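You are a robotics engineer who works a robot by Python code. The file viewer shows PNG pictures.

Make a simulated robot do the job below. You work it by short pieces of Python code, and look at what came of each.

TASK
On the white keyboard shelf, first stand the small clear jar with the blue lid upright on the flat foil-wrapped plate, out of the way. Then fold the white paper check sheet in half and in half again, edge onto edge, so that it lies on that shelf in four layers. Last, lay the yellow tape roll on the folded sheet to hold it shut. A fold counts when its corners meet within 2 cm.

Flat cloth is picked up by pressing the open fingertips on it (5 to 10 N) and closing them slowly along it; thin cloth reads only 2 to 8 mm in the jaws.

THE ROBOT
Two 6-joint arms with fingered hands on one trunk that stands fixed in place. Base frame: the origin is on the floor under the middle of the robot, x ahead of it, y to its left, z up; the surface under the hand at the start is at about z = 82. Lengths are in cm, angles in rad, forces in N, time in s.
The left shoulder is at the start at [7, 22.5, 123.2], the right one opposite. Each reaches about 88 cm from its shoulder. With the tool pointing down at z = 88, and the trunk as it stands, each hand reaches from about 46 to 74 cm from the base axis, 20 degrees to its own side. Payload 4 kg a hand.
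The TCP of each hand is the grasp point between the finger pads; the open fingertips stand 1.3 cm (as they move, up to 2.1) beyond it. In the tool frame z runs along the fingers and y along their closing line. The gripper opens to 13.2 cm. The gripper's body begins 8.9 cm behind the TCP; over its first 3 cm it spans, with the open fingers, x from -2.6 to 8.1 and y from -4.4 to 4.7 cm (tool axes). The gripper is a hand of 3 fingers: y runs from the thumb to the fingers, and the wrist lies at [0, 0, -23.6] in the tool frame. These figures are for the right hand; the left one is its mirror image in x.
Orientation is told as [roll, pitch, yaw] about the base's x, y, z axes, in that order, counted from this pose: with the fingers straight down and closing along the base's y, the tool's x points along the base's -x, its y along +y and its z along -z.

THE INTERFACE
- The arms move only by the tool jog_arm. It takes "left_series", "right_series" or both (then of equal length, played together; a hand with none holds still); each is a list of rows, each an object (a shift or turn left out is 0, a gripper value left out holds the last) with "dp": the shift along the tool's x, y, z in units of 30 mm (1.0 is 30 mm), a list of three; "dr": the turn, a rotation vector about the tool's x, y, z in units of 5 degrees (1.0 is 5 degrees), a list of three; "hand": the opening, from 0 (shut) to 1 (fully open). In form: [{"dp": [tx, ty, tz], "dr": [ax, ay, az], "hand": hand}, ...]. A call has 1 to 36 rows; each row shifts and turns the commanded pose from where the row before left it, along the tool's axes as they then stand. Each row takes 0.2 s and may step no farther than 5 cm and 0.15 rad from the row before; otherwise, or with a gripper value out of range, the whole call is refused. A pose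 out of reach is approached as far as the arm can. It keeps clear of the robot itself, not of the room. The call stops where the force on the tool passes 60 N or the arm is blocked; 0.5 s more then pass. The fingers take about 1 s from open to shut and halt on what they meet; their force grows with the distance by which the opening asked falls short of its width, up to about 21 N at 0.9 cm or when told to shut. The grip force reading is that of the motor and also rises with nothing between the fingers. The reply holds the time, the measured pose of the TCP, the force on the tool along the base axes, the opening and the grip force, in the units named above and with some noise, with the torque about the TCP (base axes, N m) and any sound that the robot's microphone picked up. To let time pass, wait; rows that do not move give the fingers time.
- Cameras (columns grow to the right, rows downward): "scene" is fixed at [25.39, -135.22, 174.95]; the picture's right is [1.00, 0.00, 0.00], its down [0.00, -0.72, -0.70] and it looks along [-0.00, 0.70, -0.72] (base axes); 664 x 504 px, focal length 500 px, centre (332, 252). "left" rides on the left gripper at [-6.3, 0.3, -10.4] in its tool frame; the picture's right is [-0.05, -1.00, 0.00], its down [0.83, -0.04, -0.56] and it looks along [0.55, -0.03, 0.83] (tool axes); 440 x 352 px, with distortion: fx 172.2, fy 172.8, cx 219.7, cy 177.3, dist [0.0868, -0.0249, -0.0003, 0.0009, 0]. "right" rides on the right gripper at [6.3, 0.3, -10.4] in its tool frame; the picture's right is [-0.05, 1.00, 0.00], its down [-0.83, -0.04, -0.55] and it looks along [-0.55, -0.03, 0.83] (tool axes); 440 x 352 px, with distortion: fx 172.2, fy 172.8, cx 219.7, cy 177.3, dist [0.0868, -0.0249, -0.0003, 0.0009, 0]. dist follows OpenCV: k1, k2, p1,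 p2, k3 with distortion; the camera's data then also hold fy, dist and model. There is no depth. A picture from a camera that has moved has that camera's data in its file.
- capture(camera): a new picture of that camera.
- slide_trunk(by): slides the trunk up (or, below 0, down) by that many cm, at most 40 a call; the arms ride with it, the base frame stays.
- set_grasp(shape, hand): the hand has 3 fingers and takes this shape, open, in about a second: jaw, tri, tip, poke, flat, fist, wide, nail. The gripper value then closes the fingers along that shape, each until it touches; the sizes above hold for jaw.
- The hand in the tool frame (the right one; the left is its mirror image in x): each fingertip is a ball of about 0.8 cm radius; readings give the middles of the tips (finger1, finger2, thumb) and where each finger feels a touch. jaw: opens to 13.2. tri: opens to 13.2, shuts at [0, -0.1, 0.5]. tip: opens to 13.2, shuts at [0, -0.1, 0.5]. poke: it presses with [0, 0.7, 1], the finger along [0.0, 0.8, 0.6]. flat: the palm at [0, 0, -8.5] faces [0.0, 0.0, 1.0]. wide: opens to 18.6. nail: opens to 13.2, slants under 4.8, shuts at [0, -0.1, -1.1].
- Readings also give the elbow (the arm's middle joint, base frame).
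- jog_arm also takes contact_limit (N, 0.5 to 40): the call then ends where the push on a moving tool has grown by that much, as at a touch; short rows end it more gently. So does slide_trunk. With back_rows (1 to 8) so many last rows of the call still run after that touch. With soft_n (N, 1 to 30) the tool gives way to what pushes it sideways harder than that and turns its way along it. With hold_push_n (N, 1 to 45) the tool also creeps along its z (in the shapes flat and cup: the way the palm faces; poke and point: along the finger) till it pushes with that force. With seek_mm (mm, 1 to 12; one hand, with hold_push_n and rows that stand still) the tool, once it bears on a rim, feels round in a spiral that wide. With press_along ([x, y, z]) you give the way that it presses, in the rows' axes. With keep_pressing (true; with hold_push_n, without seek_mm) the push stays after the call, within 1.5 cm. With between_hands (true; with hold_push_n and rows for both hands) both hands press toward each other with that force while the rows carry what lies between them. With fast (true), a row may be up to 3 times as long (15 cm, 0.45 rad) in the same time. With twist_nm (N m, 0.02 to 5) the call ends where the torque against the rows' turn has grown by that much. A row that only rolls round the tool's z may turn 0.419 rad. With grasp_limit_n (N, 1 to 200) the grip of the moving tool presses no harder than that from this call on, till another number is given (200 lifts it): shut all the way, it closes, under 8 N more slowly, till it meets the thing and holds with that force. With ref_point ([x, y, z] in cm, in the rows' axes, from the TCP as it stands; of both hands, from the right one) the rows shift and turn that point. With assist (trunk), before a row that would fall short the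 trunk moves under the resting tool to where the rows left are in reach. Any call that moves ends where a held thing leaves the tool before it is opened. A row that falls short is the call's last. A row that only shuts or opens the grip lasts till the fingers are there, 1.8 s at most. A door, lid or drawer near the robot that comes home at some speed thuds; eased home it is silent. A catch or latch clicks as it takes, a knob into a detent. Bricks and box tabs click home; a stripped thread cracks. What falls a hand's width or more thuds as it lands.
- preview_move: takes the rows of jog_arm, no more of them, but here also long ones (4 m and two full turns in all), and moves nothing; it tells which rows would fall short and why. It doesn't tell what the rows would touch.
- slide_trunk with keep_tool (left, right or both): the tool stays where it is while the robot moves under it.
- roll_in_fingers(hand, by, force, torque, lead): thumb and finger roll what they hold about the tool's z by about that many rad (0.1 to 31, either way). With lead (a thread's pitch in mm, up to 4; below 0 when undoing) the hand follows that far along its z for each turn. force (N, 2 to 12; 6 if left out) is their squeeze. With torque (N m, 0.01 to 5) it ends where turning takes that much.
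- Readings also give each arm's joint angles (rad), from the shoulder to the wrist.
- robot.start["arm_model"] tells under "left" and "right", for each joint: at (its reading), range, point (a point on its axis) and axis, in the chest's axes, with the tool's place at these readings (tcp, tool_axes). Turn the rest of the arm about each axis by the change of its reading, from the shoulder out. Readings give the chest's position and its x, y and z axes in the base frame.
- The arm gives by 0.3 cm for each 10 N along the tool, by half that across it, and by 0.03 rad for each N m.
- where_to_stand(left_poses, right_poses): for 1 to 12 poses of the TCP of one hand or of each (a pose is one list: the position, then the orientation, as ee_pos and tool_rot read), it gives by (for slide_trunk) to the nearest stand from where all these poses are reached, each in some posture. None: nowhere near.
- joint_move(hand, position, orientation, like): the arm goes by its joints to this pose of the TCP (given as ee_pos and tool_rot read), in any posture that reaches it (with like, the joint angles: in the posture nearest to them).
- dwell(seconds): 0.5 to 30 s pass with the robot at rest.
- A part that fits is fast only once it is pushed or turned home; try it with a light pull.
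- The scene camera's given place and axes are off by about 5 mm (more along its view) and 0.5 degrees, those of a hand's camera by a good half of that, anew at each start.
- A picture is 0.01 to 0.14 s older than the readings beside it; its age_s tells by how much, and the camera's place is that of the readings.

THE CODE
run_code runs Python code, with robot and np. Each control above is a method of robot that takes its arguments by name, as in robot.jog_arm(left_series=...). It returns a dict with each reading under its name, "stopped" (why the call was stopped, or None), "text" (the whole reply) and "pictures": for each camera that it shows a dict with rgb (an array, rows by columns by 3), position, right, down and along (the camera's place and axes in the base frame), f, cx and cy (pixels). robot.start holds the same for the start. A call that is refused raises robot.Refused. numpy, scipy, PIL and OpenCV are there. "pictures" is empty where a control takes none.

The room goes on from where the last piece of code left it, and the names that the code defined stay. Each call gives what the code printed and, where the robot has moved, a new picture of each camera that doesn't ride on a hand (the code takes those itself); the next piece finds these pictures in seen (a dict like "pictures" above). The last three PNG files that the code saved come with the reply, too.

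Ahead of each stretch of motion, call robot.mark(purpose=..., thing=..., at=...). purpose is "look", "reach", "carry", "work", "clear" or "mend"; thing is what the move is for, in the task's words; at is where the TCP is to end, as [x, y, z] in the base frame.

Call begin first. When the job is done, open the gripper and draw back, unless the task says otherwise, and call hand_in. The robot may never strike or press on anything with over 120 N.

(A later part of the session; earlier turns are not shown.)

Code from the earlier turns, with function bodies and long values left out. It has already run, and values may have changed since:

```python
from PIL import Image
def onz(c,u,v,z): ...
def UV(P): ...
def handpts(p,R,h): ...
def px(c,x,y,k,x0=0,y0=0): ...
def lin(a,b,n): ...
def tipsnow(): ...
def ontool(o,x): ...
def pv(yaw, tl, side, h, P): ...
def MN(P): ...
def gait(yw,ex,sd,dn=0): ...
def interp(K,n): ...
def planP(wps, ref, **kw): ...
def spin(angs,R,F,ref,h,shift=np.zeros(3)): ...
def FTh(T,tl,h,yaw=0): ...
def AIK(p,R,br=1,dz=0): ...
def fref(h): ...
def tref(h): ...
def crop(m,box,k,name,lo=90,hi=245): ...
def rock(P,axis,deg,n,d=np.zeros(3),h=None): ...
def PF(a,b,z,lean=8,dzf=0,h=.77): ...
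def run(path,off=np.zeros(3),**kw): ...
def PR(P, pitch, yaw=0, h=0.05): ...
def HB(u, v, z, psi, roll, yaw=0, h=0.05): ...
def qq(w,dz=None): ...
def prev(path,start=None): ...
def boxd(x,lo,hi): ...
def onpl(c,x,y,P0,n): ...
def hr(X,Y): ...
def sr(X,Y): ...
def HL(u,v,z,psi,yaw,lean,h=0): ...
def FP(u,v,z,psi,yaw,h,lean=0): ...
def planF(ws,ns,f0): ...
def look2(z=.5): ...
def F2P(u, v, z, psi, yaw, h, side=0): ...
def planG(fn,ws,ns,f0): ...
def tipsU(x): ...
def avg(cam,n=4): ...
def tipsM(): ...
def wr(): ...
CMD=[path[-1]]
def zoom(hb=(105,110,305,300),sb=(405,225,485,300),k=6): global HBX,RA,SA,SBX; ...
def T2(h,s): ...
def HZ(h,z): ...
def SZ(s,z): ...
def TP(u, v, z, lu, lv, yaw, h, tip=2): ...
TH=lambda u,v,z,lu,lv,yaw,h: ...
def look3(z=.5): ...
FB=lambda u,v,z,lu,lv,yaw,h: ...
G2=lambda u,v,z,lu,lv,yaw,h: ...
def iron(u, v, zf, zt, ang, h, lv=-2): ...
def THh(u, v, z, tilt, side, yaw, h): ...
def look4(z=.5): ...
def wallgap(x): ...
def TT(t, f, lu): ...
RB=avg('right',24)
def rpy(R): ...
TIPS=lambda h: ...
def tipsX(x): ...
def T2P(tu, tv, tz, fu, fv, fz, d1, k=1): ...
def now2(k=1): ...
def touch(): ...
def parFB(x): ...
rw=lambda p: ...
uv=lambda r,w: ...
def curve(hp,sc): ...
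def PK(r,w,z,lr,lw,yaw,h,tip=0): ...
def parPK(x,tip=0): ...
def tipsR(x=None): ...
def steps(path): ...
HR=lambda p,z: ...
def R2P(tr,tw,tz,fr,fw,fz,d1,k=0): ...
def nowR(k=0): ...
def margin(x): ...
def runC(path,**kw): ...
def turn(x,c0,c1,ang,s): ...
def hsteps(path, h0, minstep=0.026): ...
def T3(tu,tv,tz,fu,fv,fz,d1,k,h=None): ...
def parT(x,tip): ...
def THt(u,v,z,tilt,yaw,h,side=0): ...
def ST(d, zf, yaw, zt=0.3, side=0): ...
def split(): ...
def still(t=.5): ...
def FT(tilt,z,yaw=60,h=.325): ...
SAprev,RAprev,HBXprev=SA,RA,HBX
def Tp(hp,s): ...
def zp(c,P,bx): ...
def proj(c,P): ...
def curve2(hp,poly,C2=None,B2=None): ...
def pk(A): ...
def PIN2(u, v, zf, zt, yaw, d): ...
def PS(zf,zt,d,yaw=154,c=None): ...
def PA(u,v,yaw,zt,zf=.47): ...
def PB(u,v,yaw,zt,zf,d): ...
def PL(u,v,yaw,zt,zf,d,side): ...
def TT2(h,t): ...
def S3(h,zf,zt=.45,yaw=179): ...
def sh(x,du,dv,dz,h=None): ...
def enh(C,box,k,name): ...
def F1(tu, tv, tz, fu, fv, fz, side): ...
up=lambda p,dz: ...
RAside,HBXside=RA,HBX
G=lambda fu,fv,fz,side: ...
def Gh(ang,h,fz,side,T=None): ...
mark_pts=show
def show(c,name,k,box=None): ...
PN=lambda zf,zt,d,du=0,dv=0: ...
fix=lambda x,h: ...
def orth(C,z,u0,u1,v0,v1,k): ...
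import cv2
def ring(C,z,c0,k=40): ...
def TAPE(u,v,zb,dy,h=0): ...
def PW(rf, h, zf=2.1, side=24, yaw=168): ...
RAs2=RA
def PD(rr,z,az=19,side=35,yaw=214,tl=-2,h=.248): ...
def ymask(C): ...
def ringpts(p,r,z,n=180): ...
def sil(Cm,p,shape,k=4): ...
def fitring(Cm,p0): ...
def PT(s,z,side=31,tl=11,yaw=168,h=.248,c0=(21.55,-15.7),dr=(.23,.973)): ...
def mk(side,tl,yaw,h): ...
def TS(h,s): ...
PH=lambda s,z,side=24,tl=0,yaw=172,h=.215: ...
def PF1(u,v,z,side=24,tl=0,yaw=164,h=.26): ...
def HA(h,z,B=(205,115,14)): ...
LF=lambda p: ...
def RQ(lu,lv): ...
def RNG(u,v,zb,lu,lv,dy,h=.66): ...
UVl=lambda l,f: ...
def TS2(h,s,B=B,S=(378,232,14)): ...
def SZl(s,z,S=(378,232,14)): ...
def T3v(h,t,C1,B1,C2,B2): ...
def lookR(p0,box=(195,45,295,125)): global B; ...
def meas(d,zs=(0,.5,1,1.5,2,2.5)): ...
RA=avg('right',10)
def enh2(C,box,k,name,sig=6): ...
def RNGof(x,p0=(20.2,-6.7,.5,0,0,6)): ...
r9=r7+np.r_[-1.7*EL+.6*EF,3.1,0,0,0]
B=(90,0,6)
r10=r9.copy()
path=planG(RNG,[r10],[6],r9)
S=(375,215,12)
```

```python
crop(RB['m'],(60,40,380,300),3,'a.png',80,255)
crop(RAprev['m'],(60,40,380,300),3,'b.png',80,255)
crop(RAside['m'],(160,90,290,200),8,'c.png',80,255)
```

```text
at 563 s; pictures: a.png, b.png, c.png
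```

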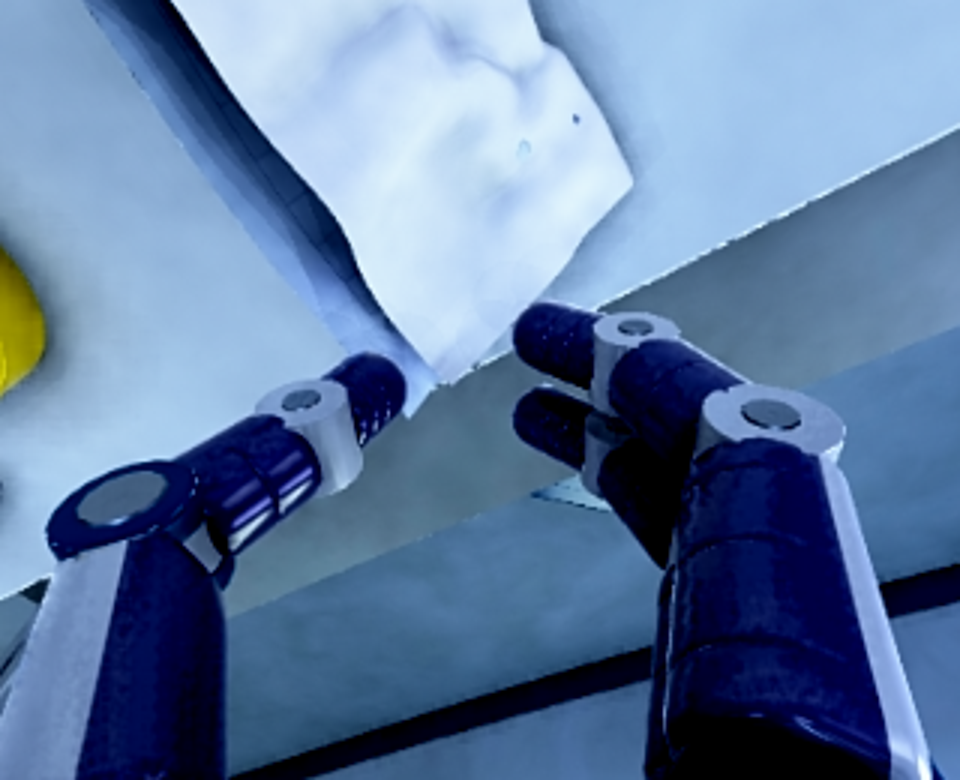

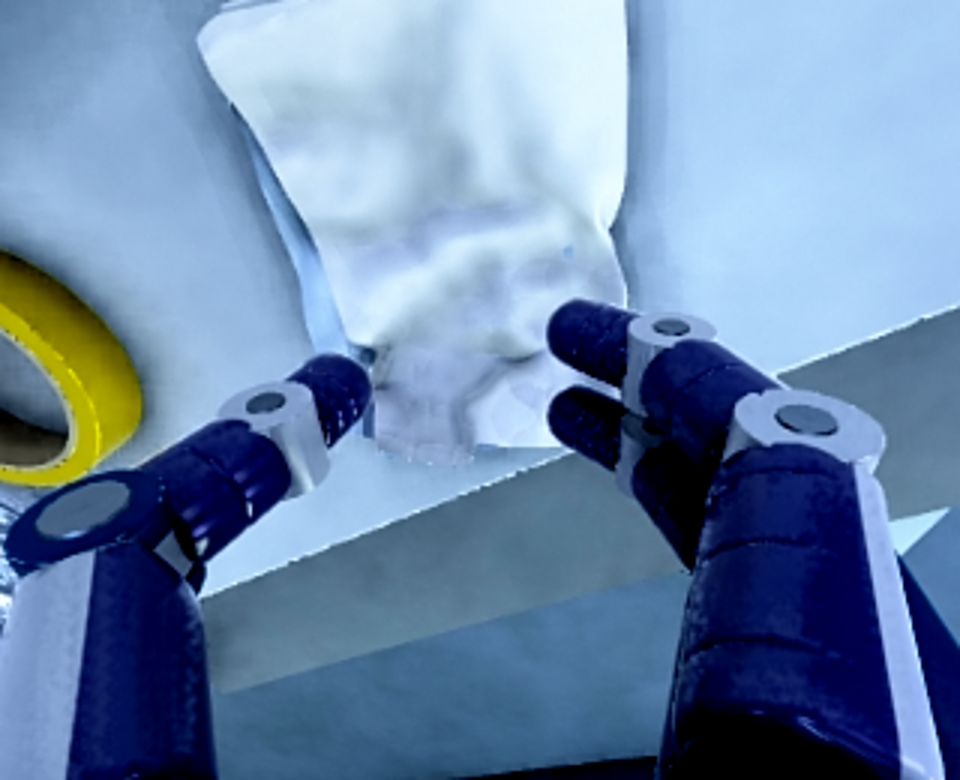

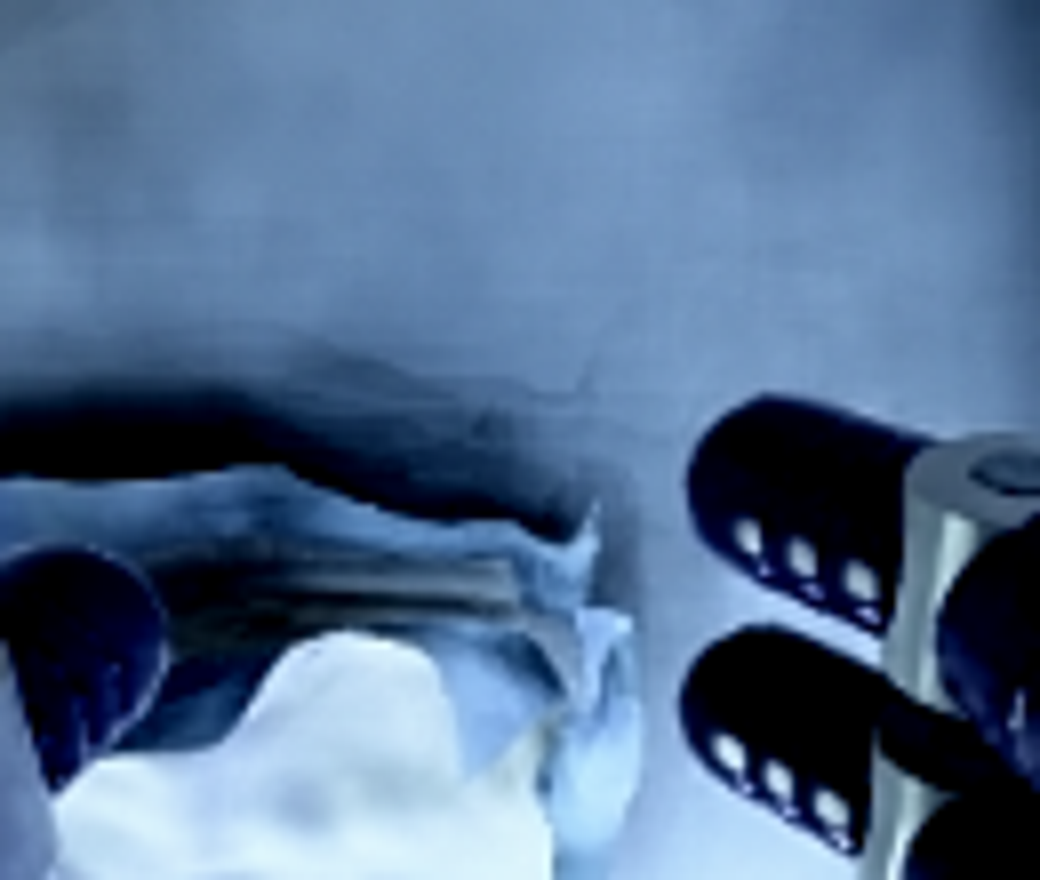

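```python
enh2(RAside,(195,140,250,195),16,'a.png')
def HC(C_,h,z,B): return UV(onz(*px(C_,h[0],h[1],B[2],B[0],B[1]),82.15+z))[:2].round(2).tolist()
for n,h in dict(A=(597,505),Ap=(512,562),L1e=(500,522),L2e=(300,565),L1e2=(280,468),L1e3=(20,480),Dp=(580,610),Da=(345,632)).items(): print(n,[(z,HC(RAside,h,z,(160,90,8))) for z in (0,.5,1,1.5,2,3,4)])
crop(RAs2['m'],(180,90,270,190),9,'b.png',70,255)
```

```text
A [(0, [20.8, -14.1]), (0.5, [21.3, -14.19]), (1, [21.81, -14.27]), (1.5, [22.31, -14.35]), (2, [22.82, -14.44]), (3, [23.83, -14.61]), (4, [24.84, -14.77])]
Ap [(0, [20.43, -12.64]), (0.5, [20.95, -12.77]), (1, [21.47, -12.91]), (1.5, [21.98, -13.05]), (2, [22.5, -13.19]), (3, [23.54, -13.46]), (4, [24.58, -13.74])]
L1e [(0, [21.25, -12.81]), (0.5, [21.74, -12.94]), (1, [22.23, -13.08]), (1.5, [22.72, -13.21]), (2, [23.2, -13.34]), (3, [24.18, -13.6]), (4, [25.16, -13.86])]
L2e [(0, [22.05, -10.08]), (0.5, [22.5, -10.31]), (1, [22.96, -10.54]), (1.5, [23.42, -10.77]), (2, [23.88, -11.0]), (3, [24.8, -11.47]), (4, [25.72, -11.93])]
L1e2 [(0, [23.71, -10.77]), (0.5, [24.11, -10.97]), (1, [24.5, -11.18]), (1.5, [24.9, -11.39]), (2, [25.3, -11.59]), (3, [26.09, -12.01]), (4, [26.89, -12.42])]
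L1e3 [(0, [25.23, -7.95]), (0.5, [25.57, -8.26]), (1, [25.91, -8.57]), (1.5, [26.26, -8.88]), (2, [26.6, -9.19]), (3, [27.28, -9.81]), (4, [27.96, -10.43])]
Dp [(0, [18.89, -13.1]), (0.5, [19.47, -13.22]), (1, [20.04, -13.34]), (1.5, [20.62, -13.46]), (2, [21.19, -13.58]), (3, [22.34, -13.82]), (4, [23.49, -14.07])]
Da [(0, [20.47, -9.91]), (0.5, [20.99, -10.15]), (1, [21.5, -10.39]), (1.5, [22.02, -10.63]), (2, [22.54, -10.86]), (3, [23.57, -11.34]), (4, [24.6, -11.82])]
at 563 s; pictures: a.png, b.png
```

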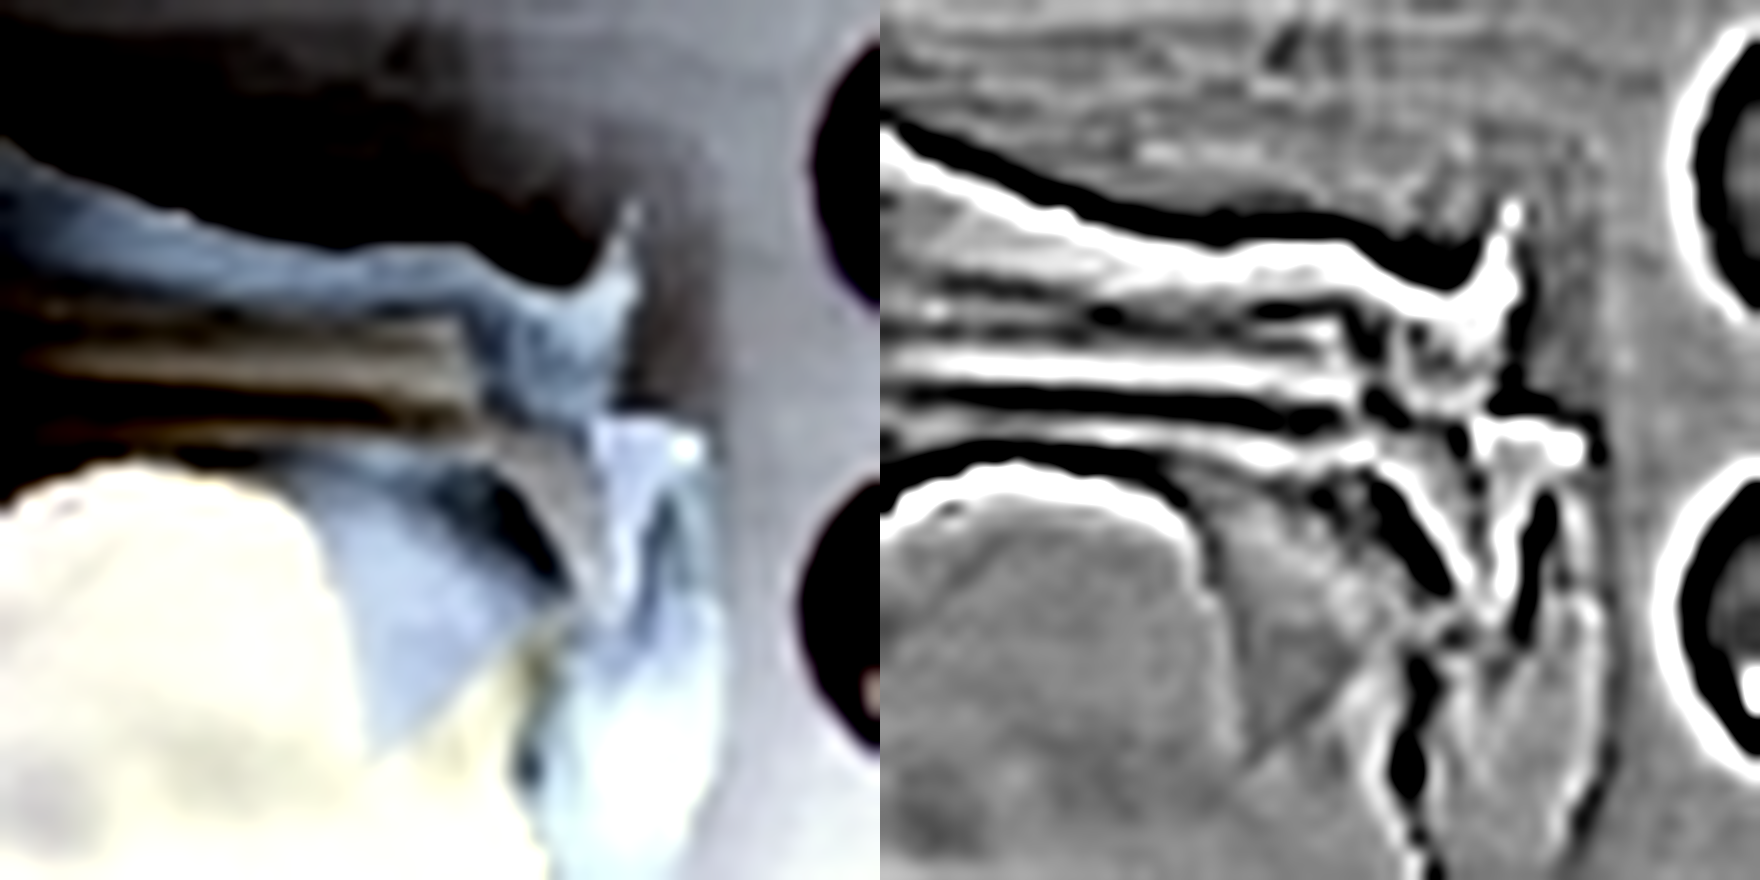

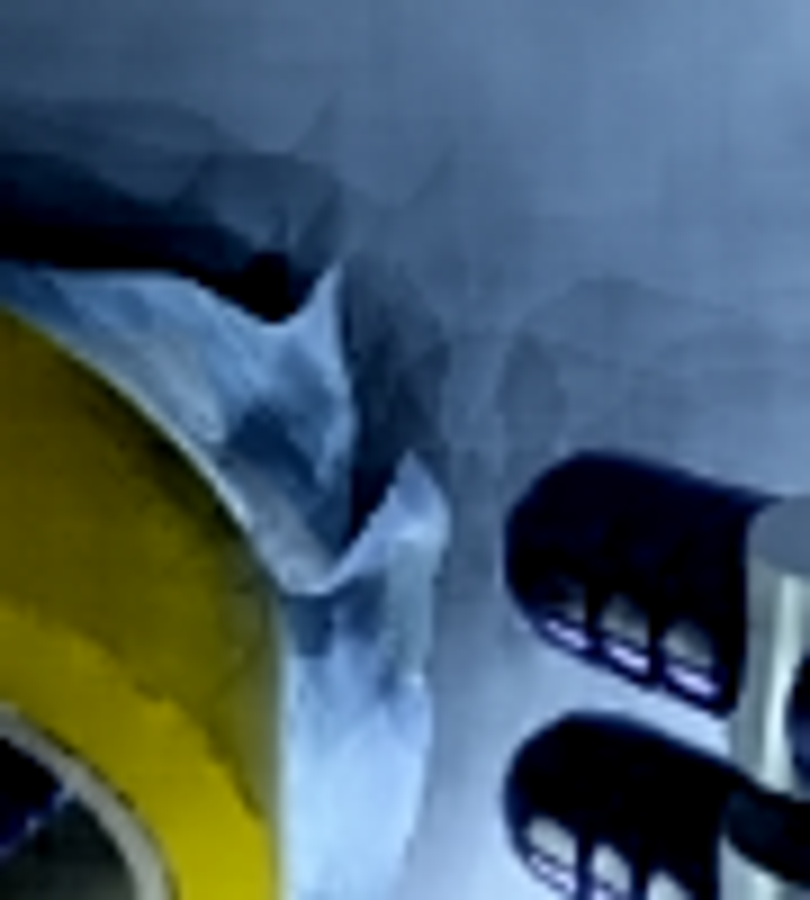

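```python
x0=CMD[0];xo=fix(x0,.87);xu=sh(fix(x0,.87),.2,0,2.9)
xs=FB(24.6,-11.2,5.2,30,2,172,.45)
print(margin(xs),wallgap(xs),tipsX(xs).round(1),UV(xs[0]+xs[1]@[6.3,.3,-10.4])-[0,0,82.15])
path=planG(FB,[np.array(parFB(xu)),np.array(parFB(xs))],[4,8],np.array(parFB(xo)))
print(steps(path),min(margin(x)[0] for x in path))
for x in path:
    T=tipsX(x);print(T.round(1).tolist(),np.linalg.norm(T[:,:2]-[17.4,-6.6],axis=1).round(1))
```

```text
(0.34, 2.52) 3.72 [[ 25.  -15.1   4.5]
 [ 22.9 -14.8   5.7]
 [ 24.8  -7.4   4.4]] [ 35.18 -12.08  11.14]
0.07 0.34
[[15.8, -12.9, 3.5], [13.6, -12.1, 4.1], [19.0, -0.1, 3.8]] [6.5 6.7 6.7]
[[15.9, -12.9, 4.4], [13.6, -12.1, 5.0], [19.1, -0.1, 4.7]] [6.5 6.7 6.8]
[[15.9, -12.9, 5.1], [13.7, -12.1, 5.7], [19.2, -0.1, 5.4]] [6.5 6.7 6.8]
[[16.0, -12.9, 5.4], [13.8, -12.1, 6.0], [19.2, -0.1, 5.6]] [6.5 6.6 6.8]
[[16.3, -13.0, 5.4], [14.0, -12.2, 6.0], [19.4, -0.2, 5.6]] [6.5 6.5 6.7]
[[16.9, -13.1, 5.4], [14.6, -12.4, 6.1], [19.7, -0.6, 5.6]] [6.5 6.4 6.4]
[[17.7, -13.3, 5.4], [15.5, -12.6, 6.1], [20.2, -1.3, 5.5]] [6.7 6.3 6. ]
[[18.9, -13.6, 5.4], [16.6, -13.0, 6.2], [20.9, -2.1, 5.3]] [7.2 6.4 5.7]
[[20.2, -13.9, 5.3], [18.0, -13.4, 6.2], [21.7, -3.2, 5.1]] [7.9 6.8 5.4]
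[[21.7, -14.3, 5.2], [19.5, -13.8, 6.1], [22.6, -4.5, 4.9]] [8.8 7.5 5.6]
[[23.3, -14.7, 4.9], [21.1, -14.3, 6.0], [23.6, -5.9, 4.7]] [10.   8.5  6.3]
[[25.0, -15.1, 4.5], [22.9, -14.8, 5.7], [24.8, -7.4, 4.4]] [11.4  9.8  7.5]
at 563 s; pictures: none, as the robot has not moved
```

```python
xs=FB(24.6,-11.2,5.5,30,2,172,.45)
path=planG(FB,[np.array(parFB(xu)),np.array(parFB(xs))],[4,8],np.array(parFB(xo)))
robot.mark(purpose='clear',thing='yellow tape roll',at=[float(a) for a in xu[0]])
runC([xo]+path[:7])
RA1=avg('right',6);SA1=avg('scene',6)
crop(RA1['m'],(90,0,330,240),4,'a.png',70,255);crop(SA1['m'],(375,215,460,290),12,'b.png',120,255)
print(fitring(RA1,np.array([17.4,-6.6,1.2,0,0])))
rest=path[7:]
```

```text
t 565.7 stop None w 10.62 gf 0.0 q [2.201, 0.562, 0.0, 1.541, 2.377, 0.885, -1.918]
[[17.74, -13.36, 5.18], [15.58, -12.8, 5.82], [20.22, -1.65, 5.18]] ('F uvz', array([-1.2,  0.2,  0.1]), 'M uvz', array([-0.01,  0.02,  0.03])) mean None touch None
(array([17.38, -6.58,  1.1 , -0.08, -1.99]), 192)
at 566 s; pictures: scene, a.png, b.png
```

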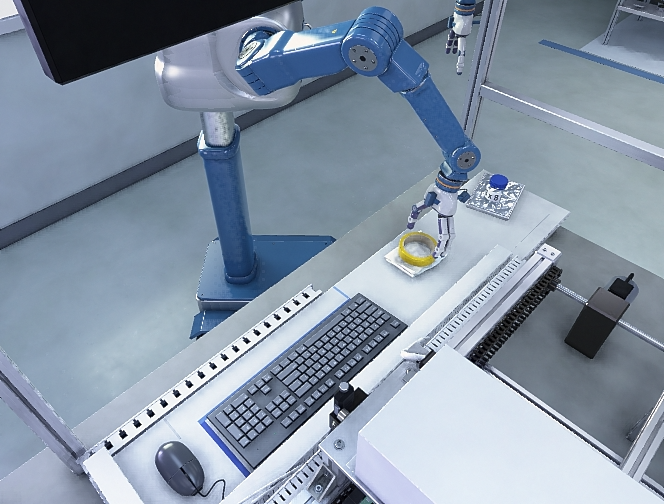

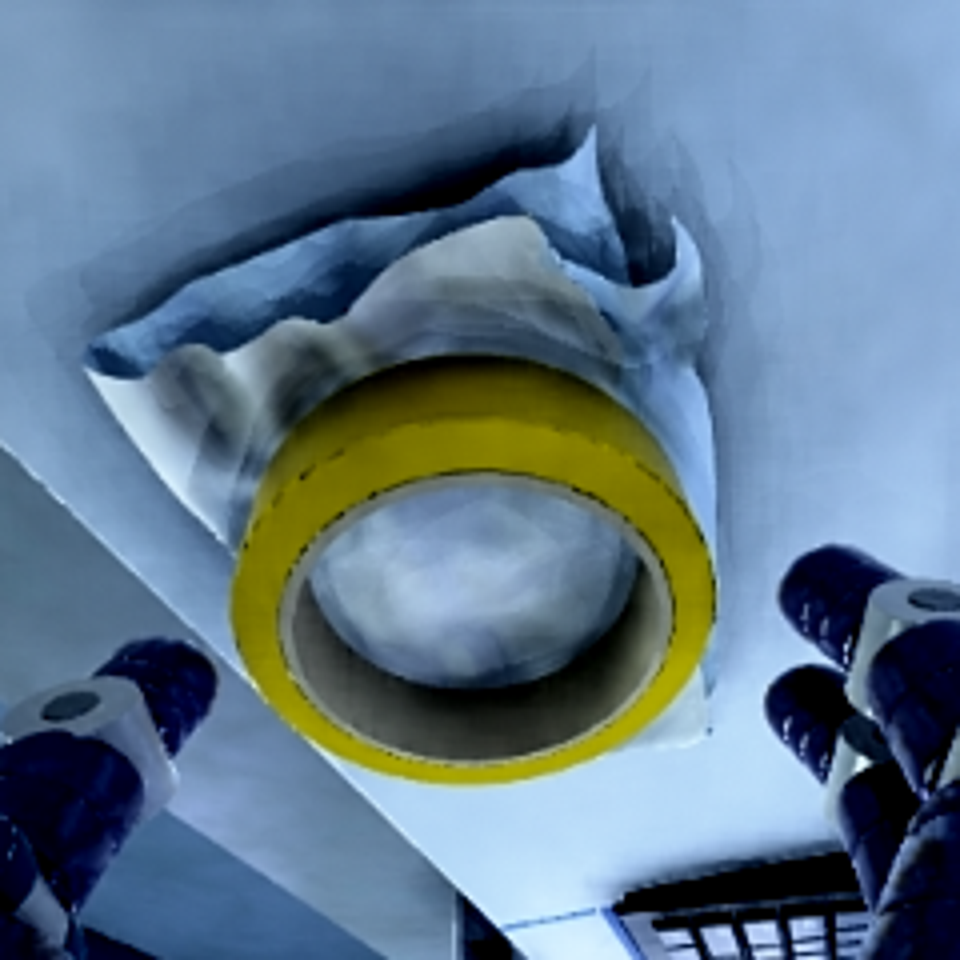

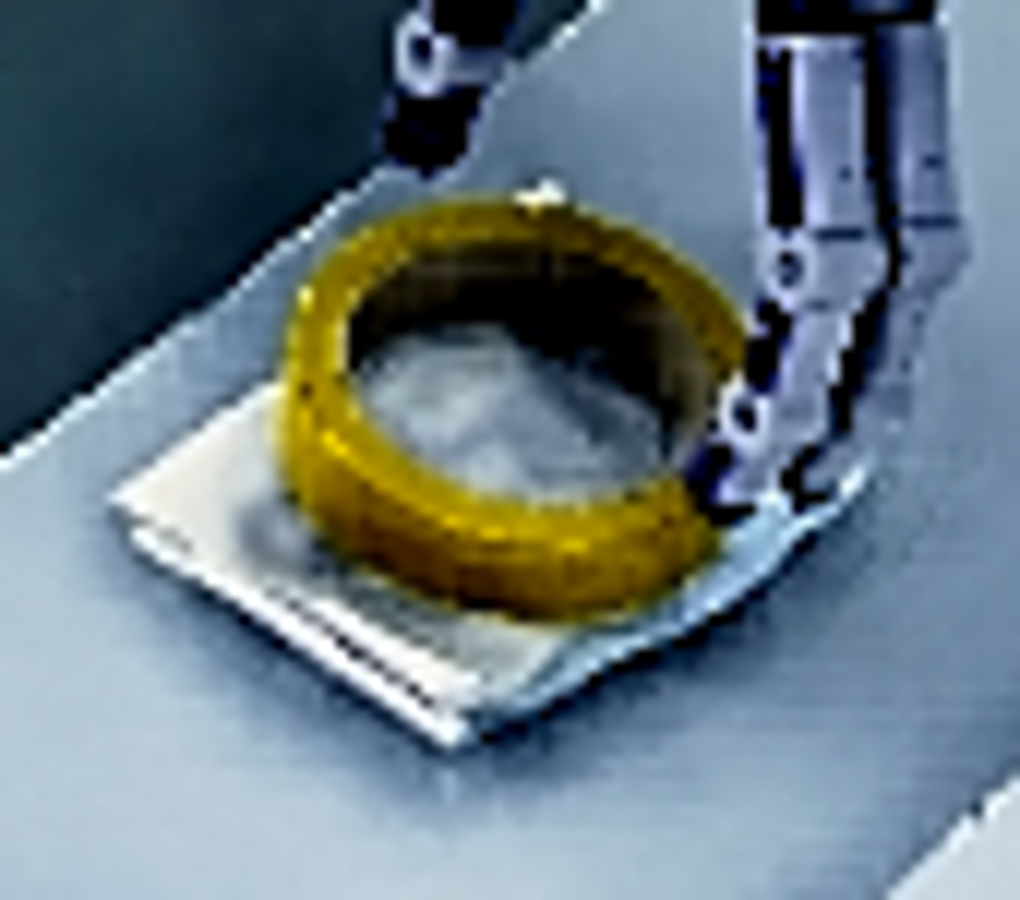

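```python
robot.mark(purpose='mend',thing='corner of the folded check sheet',at=[float(a) for a in xs[0]])
runC(rest)
RA=avg('right',10);RA2=RA;SA=avg('scene',6)
crop(RA['m'],(120,50,300,200),6,'a.png',70,255);crop(SA['m'],(375,215,460,290),12,'b.png',120,255)
```

```text
t 567.3 stop None w 6.07 gf 4.3 q [1.922, 0.262, 0.0, 1.129, 2.525, 1.115, -2.075]
[[25.12, -14.93, 4.78], [23.09, -14.73, 6.02], [24.94, -7.15, 4.72]] ('F uvz', array([-0.2, -0.2,  0.2]), 'M uvz', array([-0.03, -0.03,  0.01])) mean None touch None
at 567 s; pictures: scene, a.png, b.png
```

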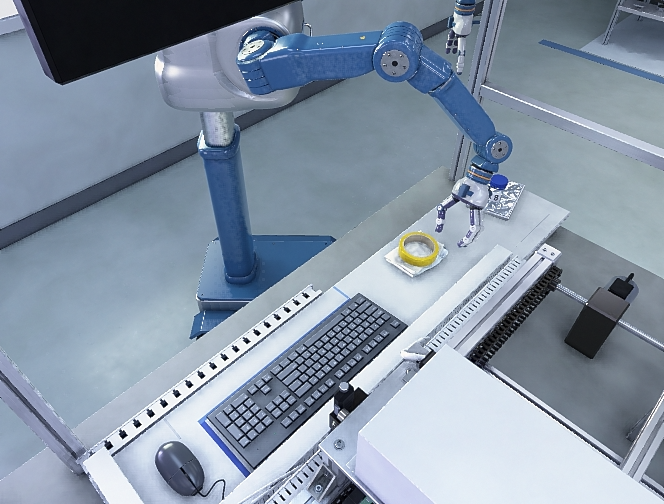

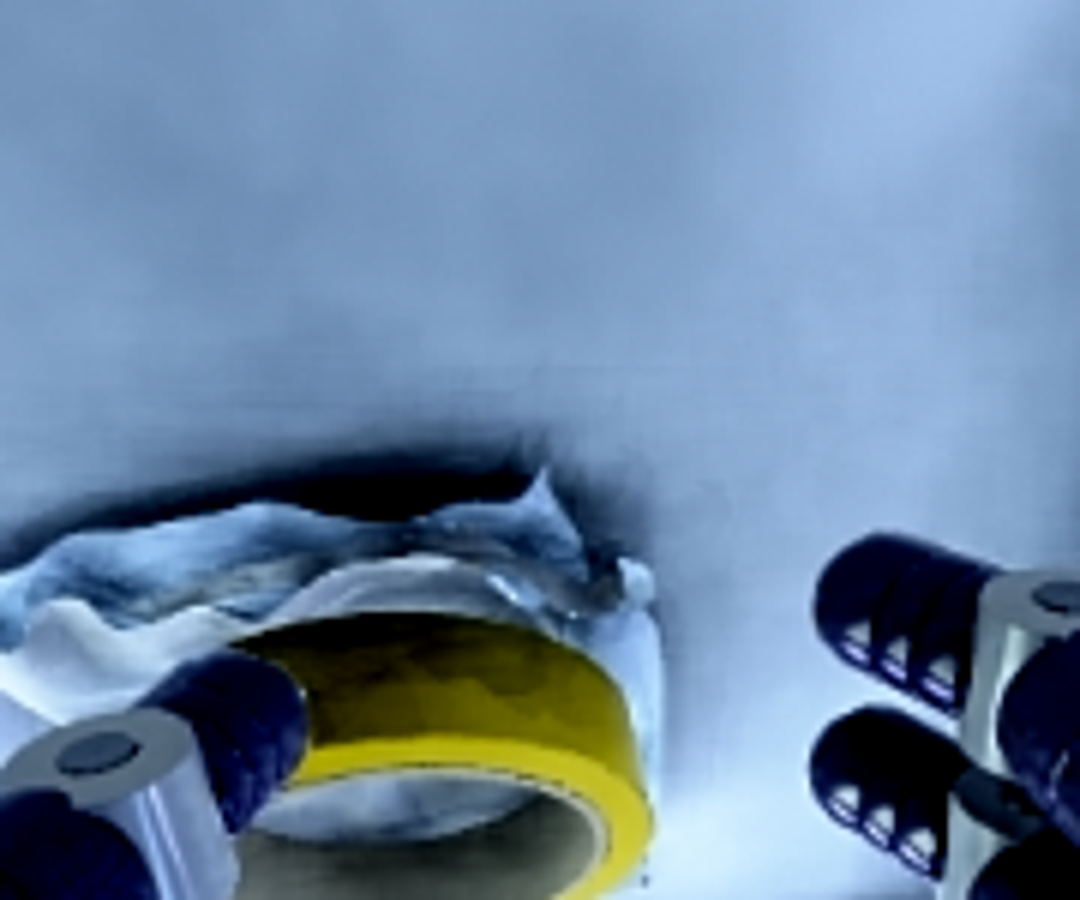

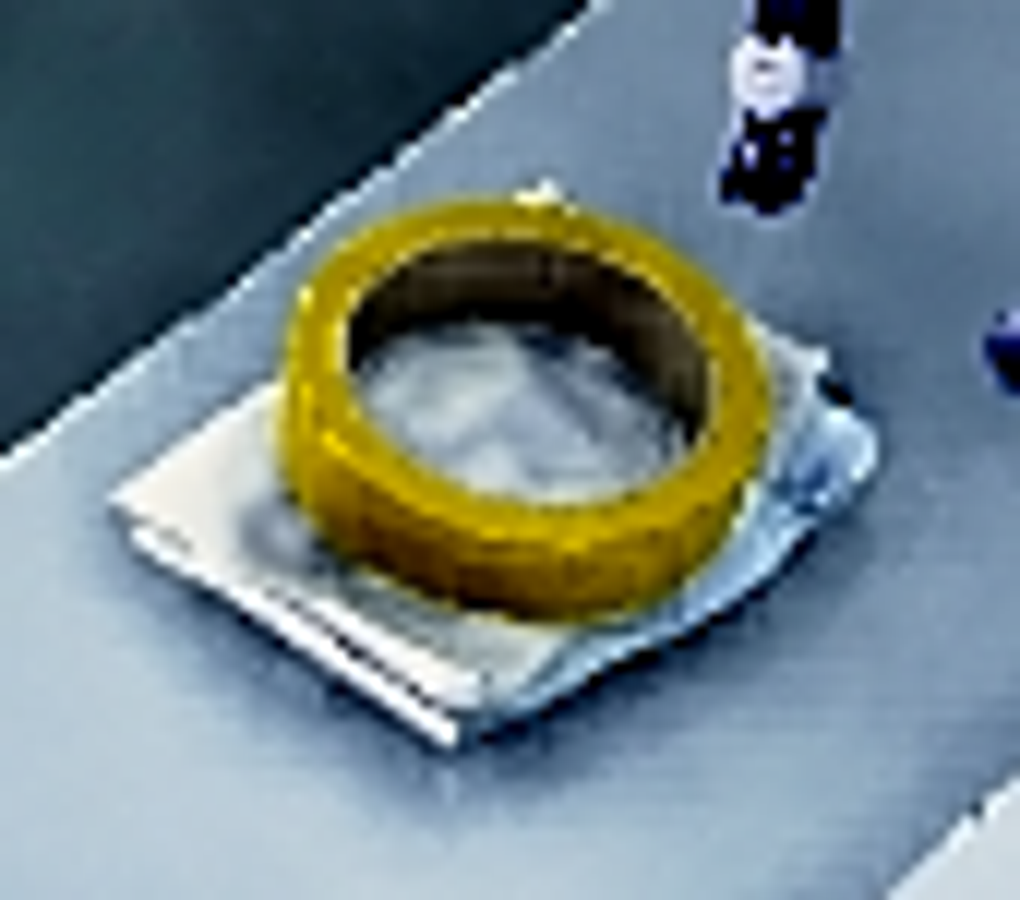

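```python
def big(C,box,k,name,gain=2.0):
    m=C['m'][box[1]:box[3],box[0]:box[2]].astype(np.float32)
    b=cv2.resize(m,None,fx=k,fy=k,interpolation=cv2.INTER_LANCZOS4)
    b=b+.8*(b-cv2.GaussianBlur(b,(0,0),1.2*k))
    mu=np.median(b.reshape(-1,3),0);g=(b-mu).mean(2,keepdims=True);c=b-mu-g
    Image.fromarray(np.clip(135+gain*g+2.5*gain*c*.7,0,255).astype(np.uint8)).save(name);return (box[0],box[1],k)
B2=big(RA2,(175,122,237,162),20,'a.png')
B1=big(RA1,(205,25,275,100),14,'b.png')
```

```text
at 567 s; pictures: a.png, b.png
```

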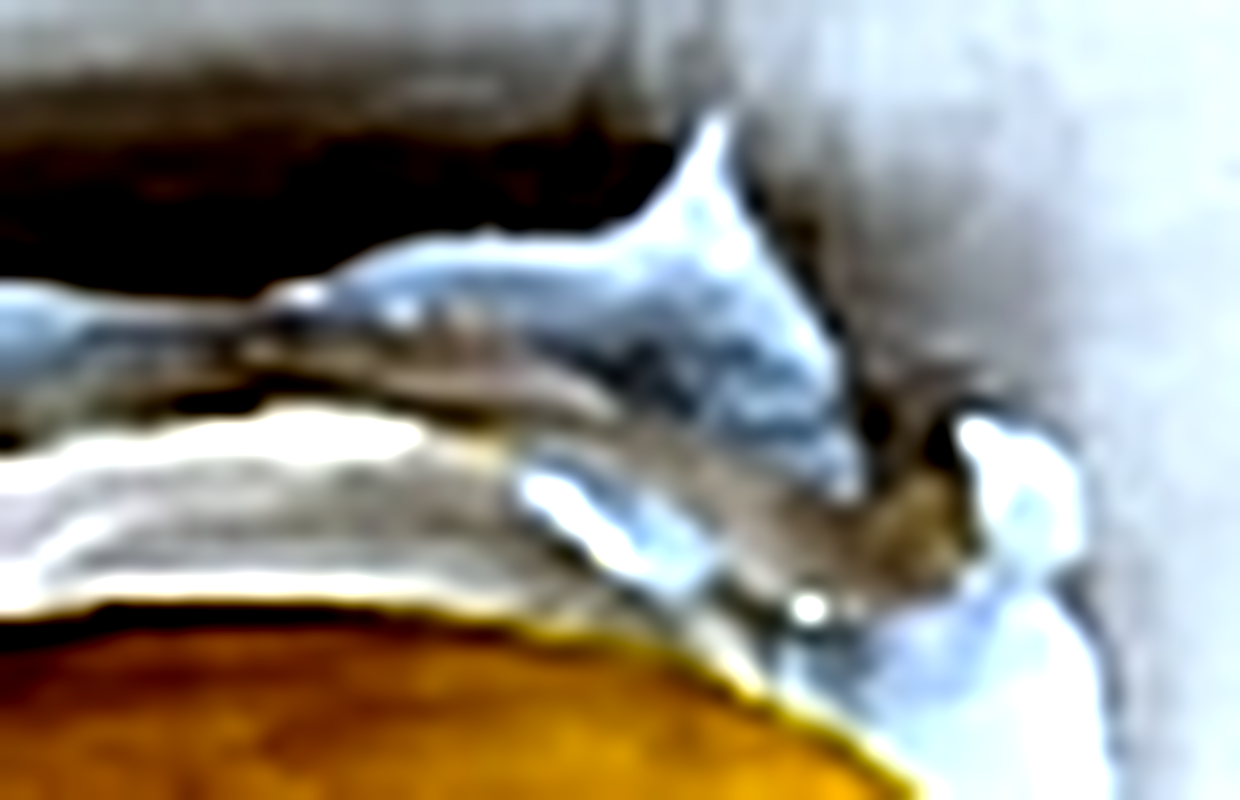

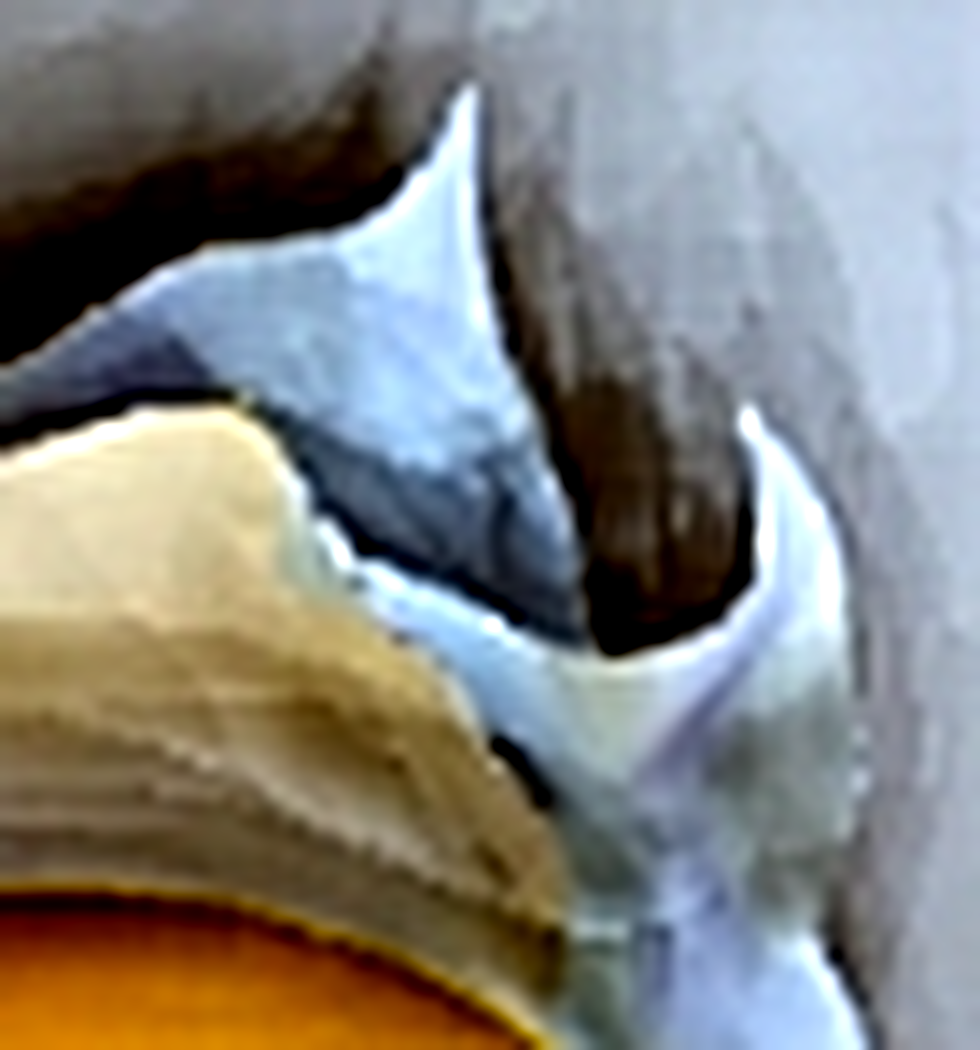

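```python
EL=np.array([1.,0]);EF=np.array([0,1.])
for n,(h,t) in dict(A=((722,108),(472,82)),Dp=((962,420),(745,402)),n=((1080,480),(845,590)),Da=((430,425),(230,410)),Dtip=((680,597),(300,595)),Dtip2=((620,570),(290,590)),Dh1=((520,478),(285,490)),Dh2=((715,555),(385,620)),L1b=((420,237),(200,248)),crest=((880,612),(620,660))).items(): print(n,T3v(h,t,RA2,B2,RA1,B1))
for n,h in dict(Ap1=(470,315),Ap2=(620,410),L2=(240,350)).items(): print(n,[(z,HC(RA2,h,z,B2)) for z in (.8,1.1,1.4,1.7,2,2.3)])
```

```text
A ([24.31, -11.36, 0.83], 0.04)
Dp ([23.14, -12.12, 1.8], 0.06)
n ([22.13, -12.53, 1.5], 0.0)
Da ([23.96, -9.98, 1.91], 0.14)
Dtip ([23.36, -10.47, 2.54], 0.26)
Dtip2 ([23.33, -10.32, 2.33], 0.16)
Dh1 ([23.62, -10.2, 1.99], 0.06)
Dh2 ([23.0, -10.69, 2.1], 0.17)
L1b ([24.32, -10.06, 1.19], 0.1)
crest ([22.56, -11.49, 2.29], 0.04)
Ap1 [(0.8, [23.35, -9.92]), (1.1, [23.69, -10.0]), (1.4, [24.04, -10.08]), (1.7, [24.39, -10.15]), (2, [24.74, -10.23]), (2.3, [25.08, -10.3])]
Ap2 [(0.8, [22.47, -10.42]), (1.1, [22.84, -10.48]), (1.4, [23.22, -10.54]), (1.7, [23.59, -10.61]), (2, [23.96, -10.67]), (2.3, [24.33, -10.73])]
L2 [(0.8, [23.43, -8.86]), (1.1, [23.78, -8.96]), (1.4, [24.12, -9.07]), (1.7, [24.47, -9.18]), (2, [24.81, -9.28]), (2.3, [25.16, -9.39])]
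at 567 s; pictures: none, as the robot has not moved
```

```python
def PTH(u,v,z,side=30,tl=-4,yaw=168,h=.25):
    a=np.radians(yaw);d=np.array([-np.sin(a),np.cos(a)]);e=-np.array([np.cos(a),np.sin(a)]);l=side*e+tl*d
    return TP(u,v,z,l[0],l[1],yaw,h,2)
xa=PTH(22.9,-9.3,3.6);xb=PTH(22.7,-9.3,2.6);xc=PTH(22.7,-9.3,1.85)
path=planG(FB,[np.array(parFB(x)) for x in (xa,xb,xc)],[5,2,3],np.array(parFB(CMD[0])))
print(steps(path),min(margin(x)[0] for x in path),min(wallgap(x) for x in path))
for x in path[3:]:
    T=tipsX(x);P=handpts(*x);print(T.round(2).tolist(),np.linalg.norm(T[:,:2]-[17.4,-6.6],axis=1).round(2),(P[9,:3]-[0,0,82.15]).round(1))
print(tipsX(fix(xc,0)).round(2))
```

```text
0.028 0.28 3.43
[[23.13, -14.49, 3.61], [21.07, -14.01, 4.83], [23.11, -9.21, 3.95]] [9.75 8.27 6.27] [24.  -8.1  5.1]
[[22.93, -14.45, 3.24], [20.87, -13.97, 4.46], [22.9, -9.3, 3.6]] [9.6  8.15 6.13] [23.8 -8.2  4.7]
[[22.79, -14.45, 2.73], [20.73, -13.97, 3.95], [22.76, -9.3, 3.09]] [9.53 8.09 6.  ] [23.7 -8.2  4.2]
[[22.73, -14.45, 2.24], [20.67, -13.97, 3.46], [22.7, -9.3, 2.6]] [9.49 8.06 5.95] [23.6 -8.2  3.7]
[[22.73, -14.45, 1.91], [20.67, -13.97, 3.13], [22.7, -9.3, 2.28]] [9.49 8.06 5.95] [23.6 -8.2  3.4]
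[[22.73, -14.45, 1.65], [20.67, -13.97, 2.87], [22.7, -9.3, 2.01]] [9.49 8.06 5.95] [23.6 -8.2  3.2]
[[22.73, -14.45, 1.49], [20.67, -13.97, 2.71], [22.7, -9.3, 1.85]] [9.49 8.06 5.95] [23.6 -8.2  3. ]
[[ 23.04 -12.84   1.38]
 [ 20.98 -12.36   2.6 ]
 [ 22.39 -10.92   1.96]]
at 567 s; pictures: none, as the robot has not moved
```

```python
robot.mark(purpose='mend',thing='corner of the folded check sheet',at=[float(a) for a in xc[0]])
runC(path+[xc,xc],grasp_limit_n=3)
def lookC(box=(165,100,275,190),k=10):
    global RA,SA,B
    RA=avg('right',6);SA=avg('scene',4);B=big(RA,box,k,'a.png',1.5);crop(SA['m'],(375,215,460,290),12,'b.png',120,255)
lookC()
```

```text
t 569.9 stop None w 3.45 gf 0.0 q [1.819, 0.314, 0.0, 1.012, 2.578, 1.147, -2.114]
[[22.7, -14.39, 1.47], [20.68, -13.91, 2.64], [22.63, -9.27, 1.8]] ('F uvz', array([ 1.1, -0. ,  0.3]), 'M uvz', array([-0.  , -0.01, -0.02])) mean [-0.04, -0.04, -0.06] touch None
at 570 s; pictures: scene, a.png, b.png
```

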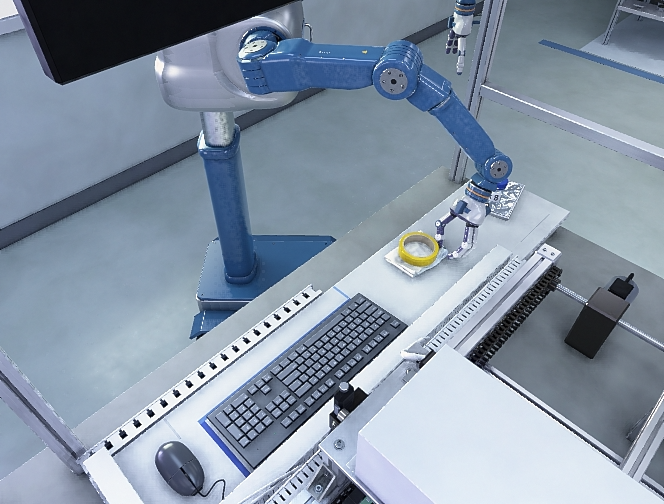

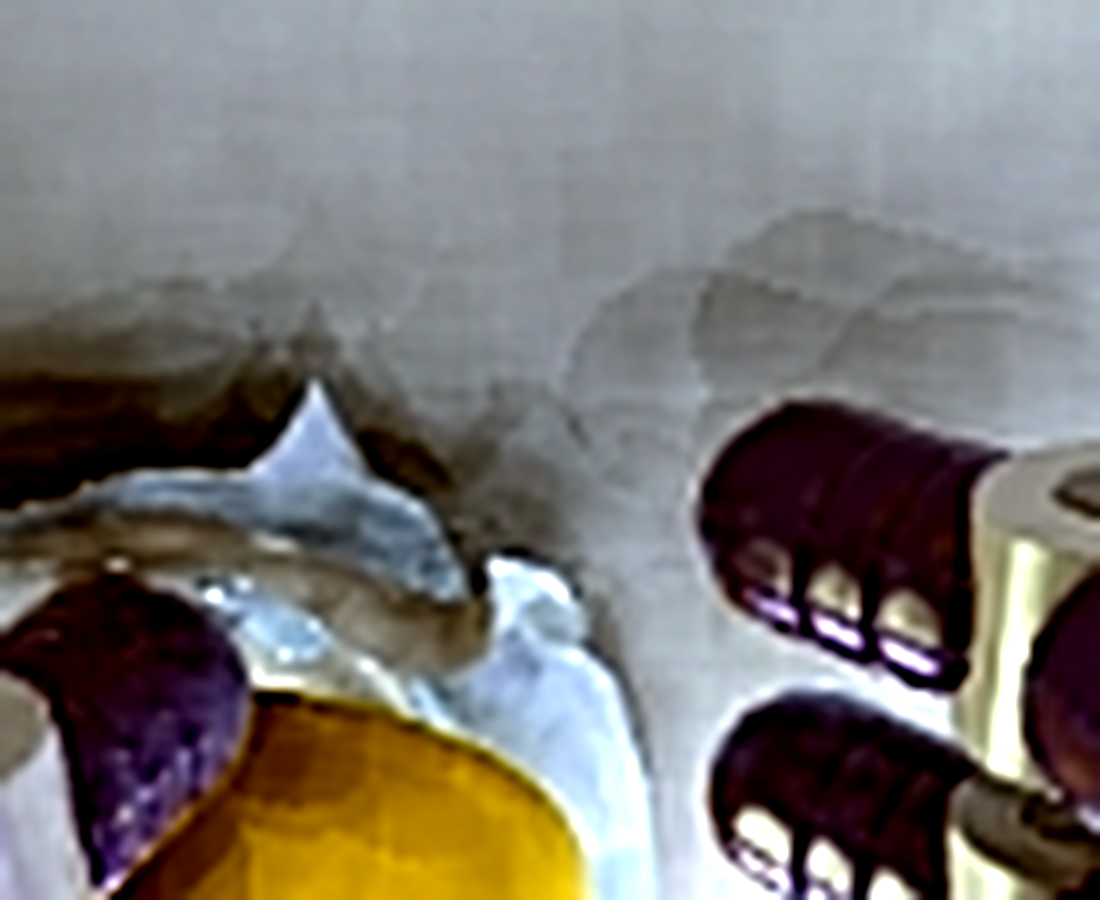

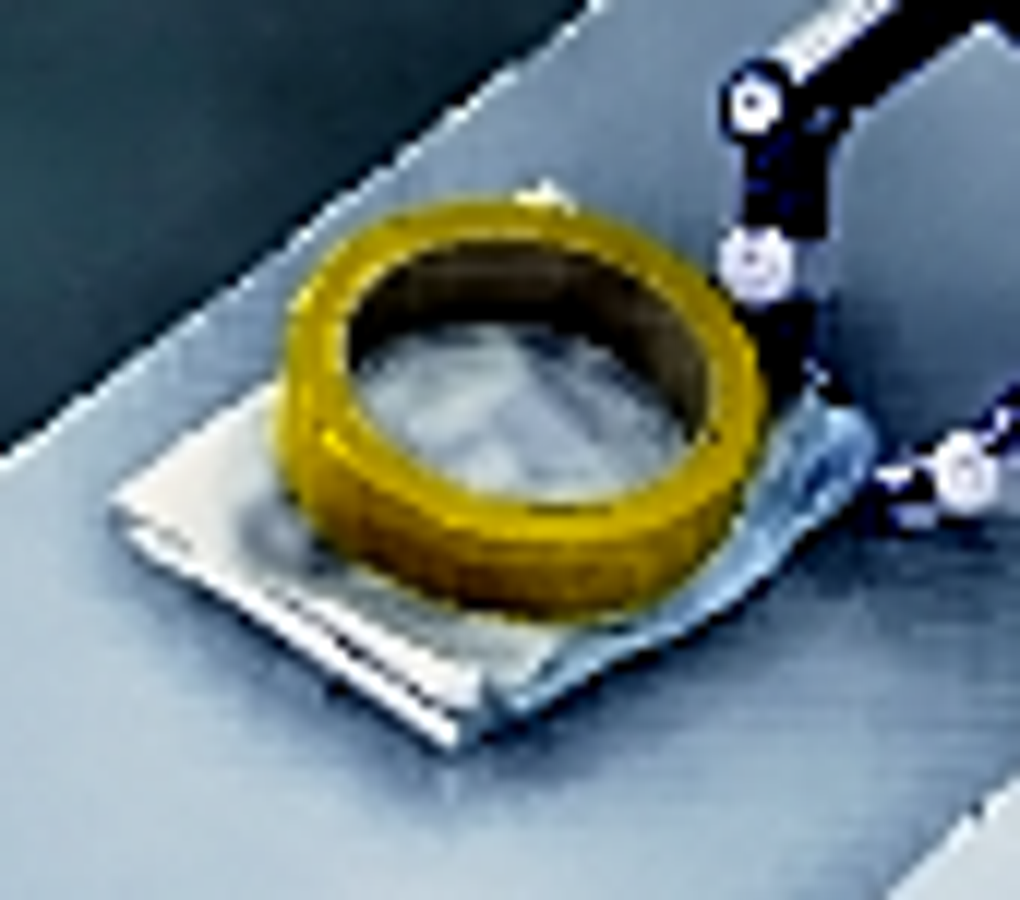

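```python
pts={'A':(24.31,-11.36,.83),'Ap':(23.8,-10.04,1.2),'Dp':(23.14,-12.12,1.8),'n':(22.13,-12.53,1.5),'cr':(22.56,-11.49,2.29),'D':(23.35,-10.35,2.35),'Da':(23.96,-9.98,1.91)}
mark_pts(RA,(165,128,16),pts,'a.png',(1120,800),70,255)
```

```text
at 570 s; pictures: a.png
```

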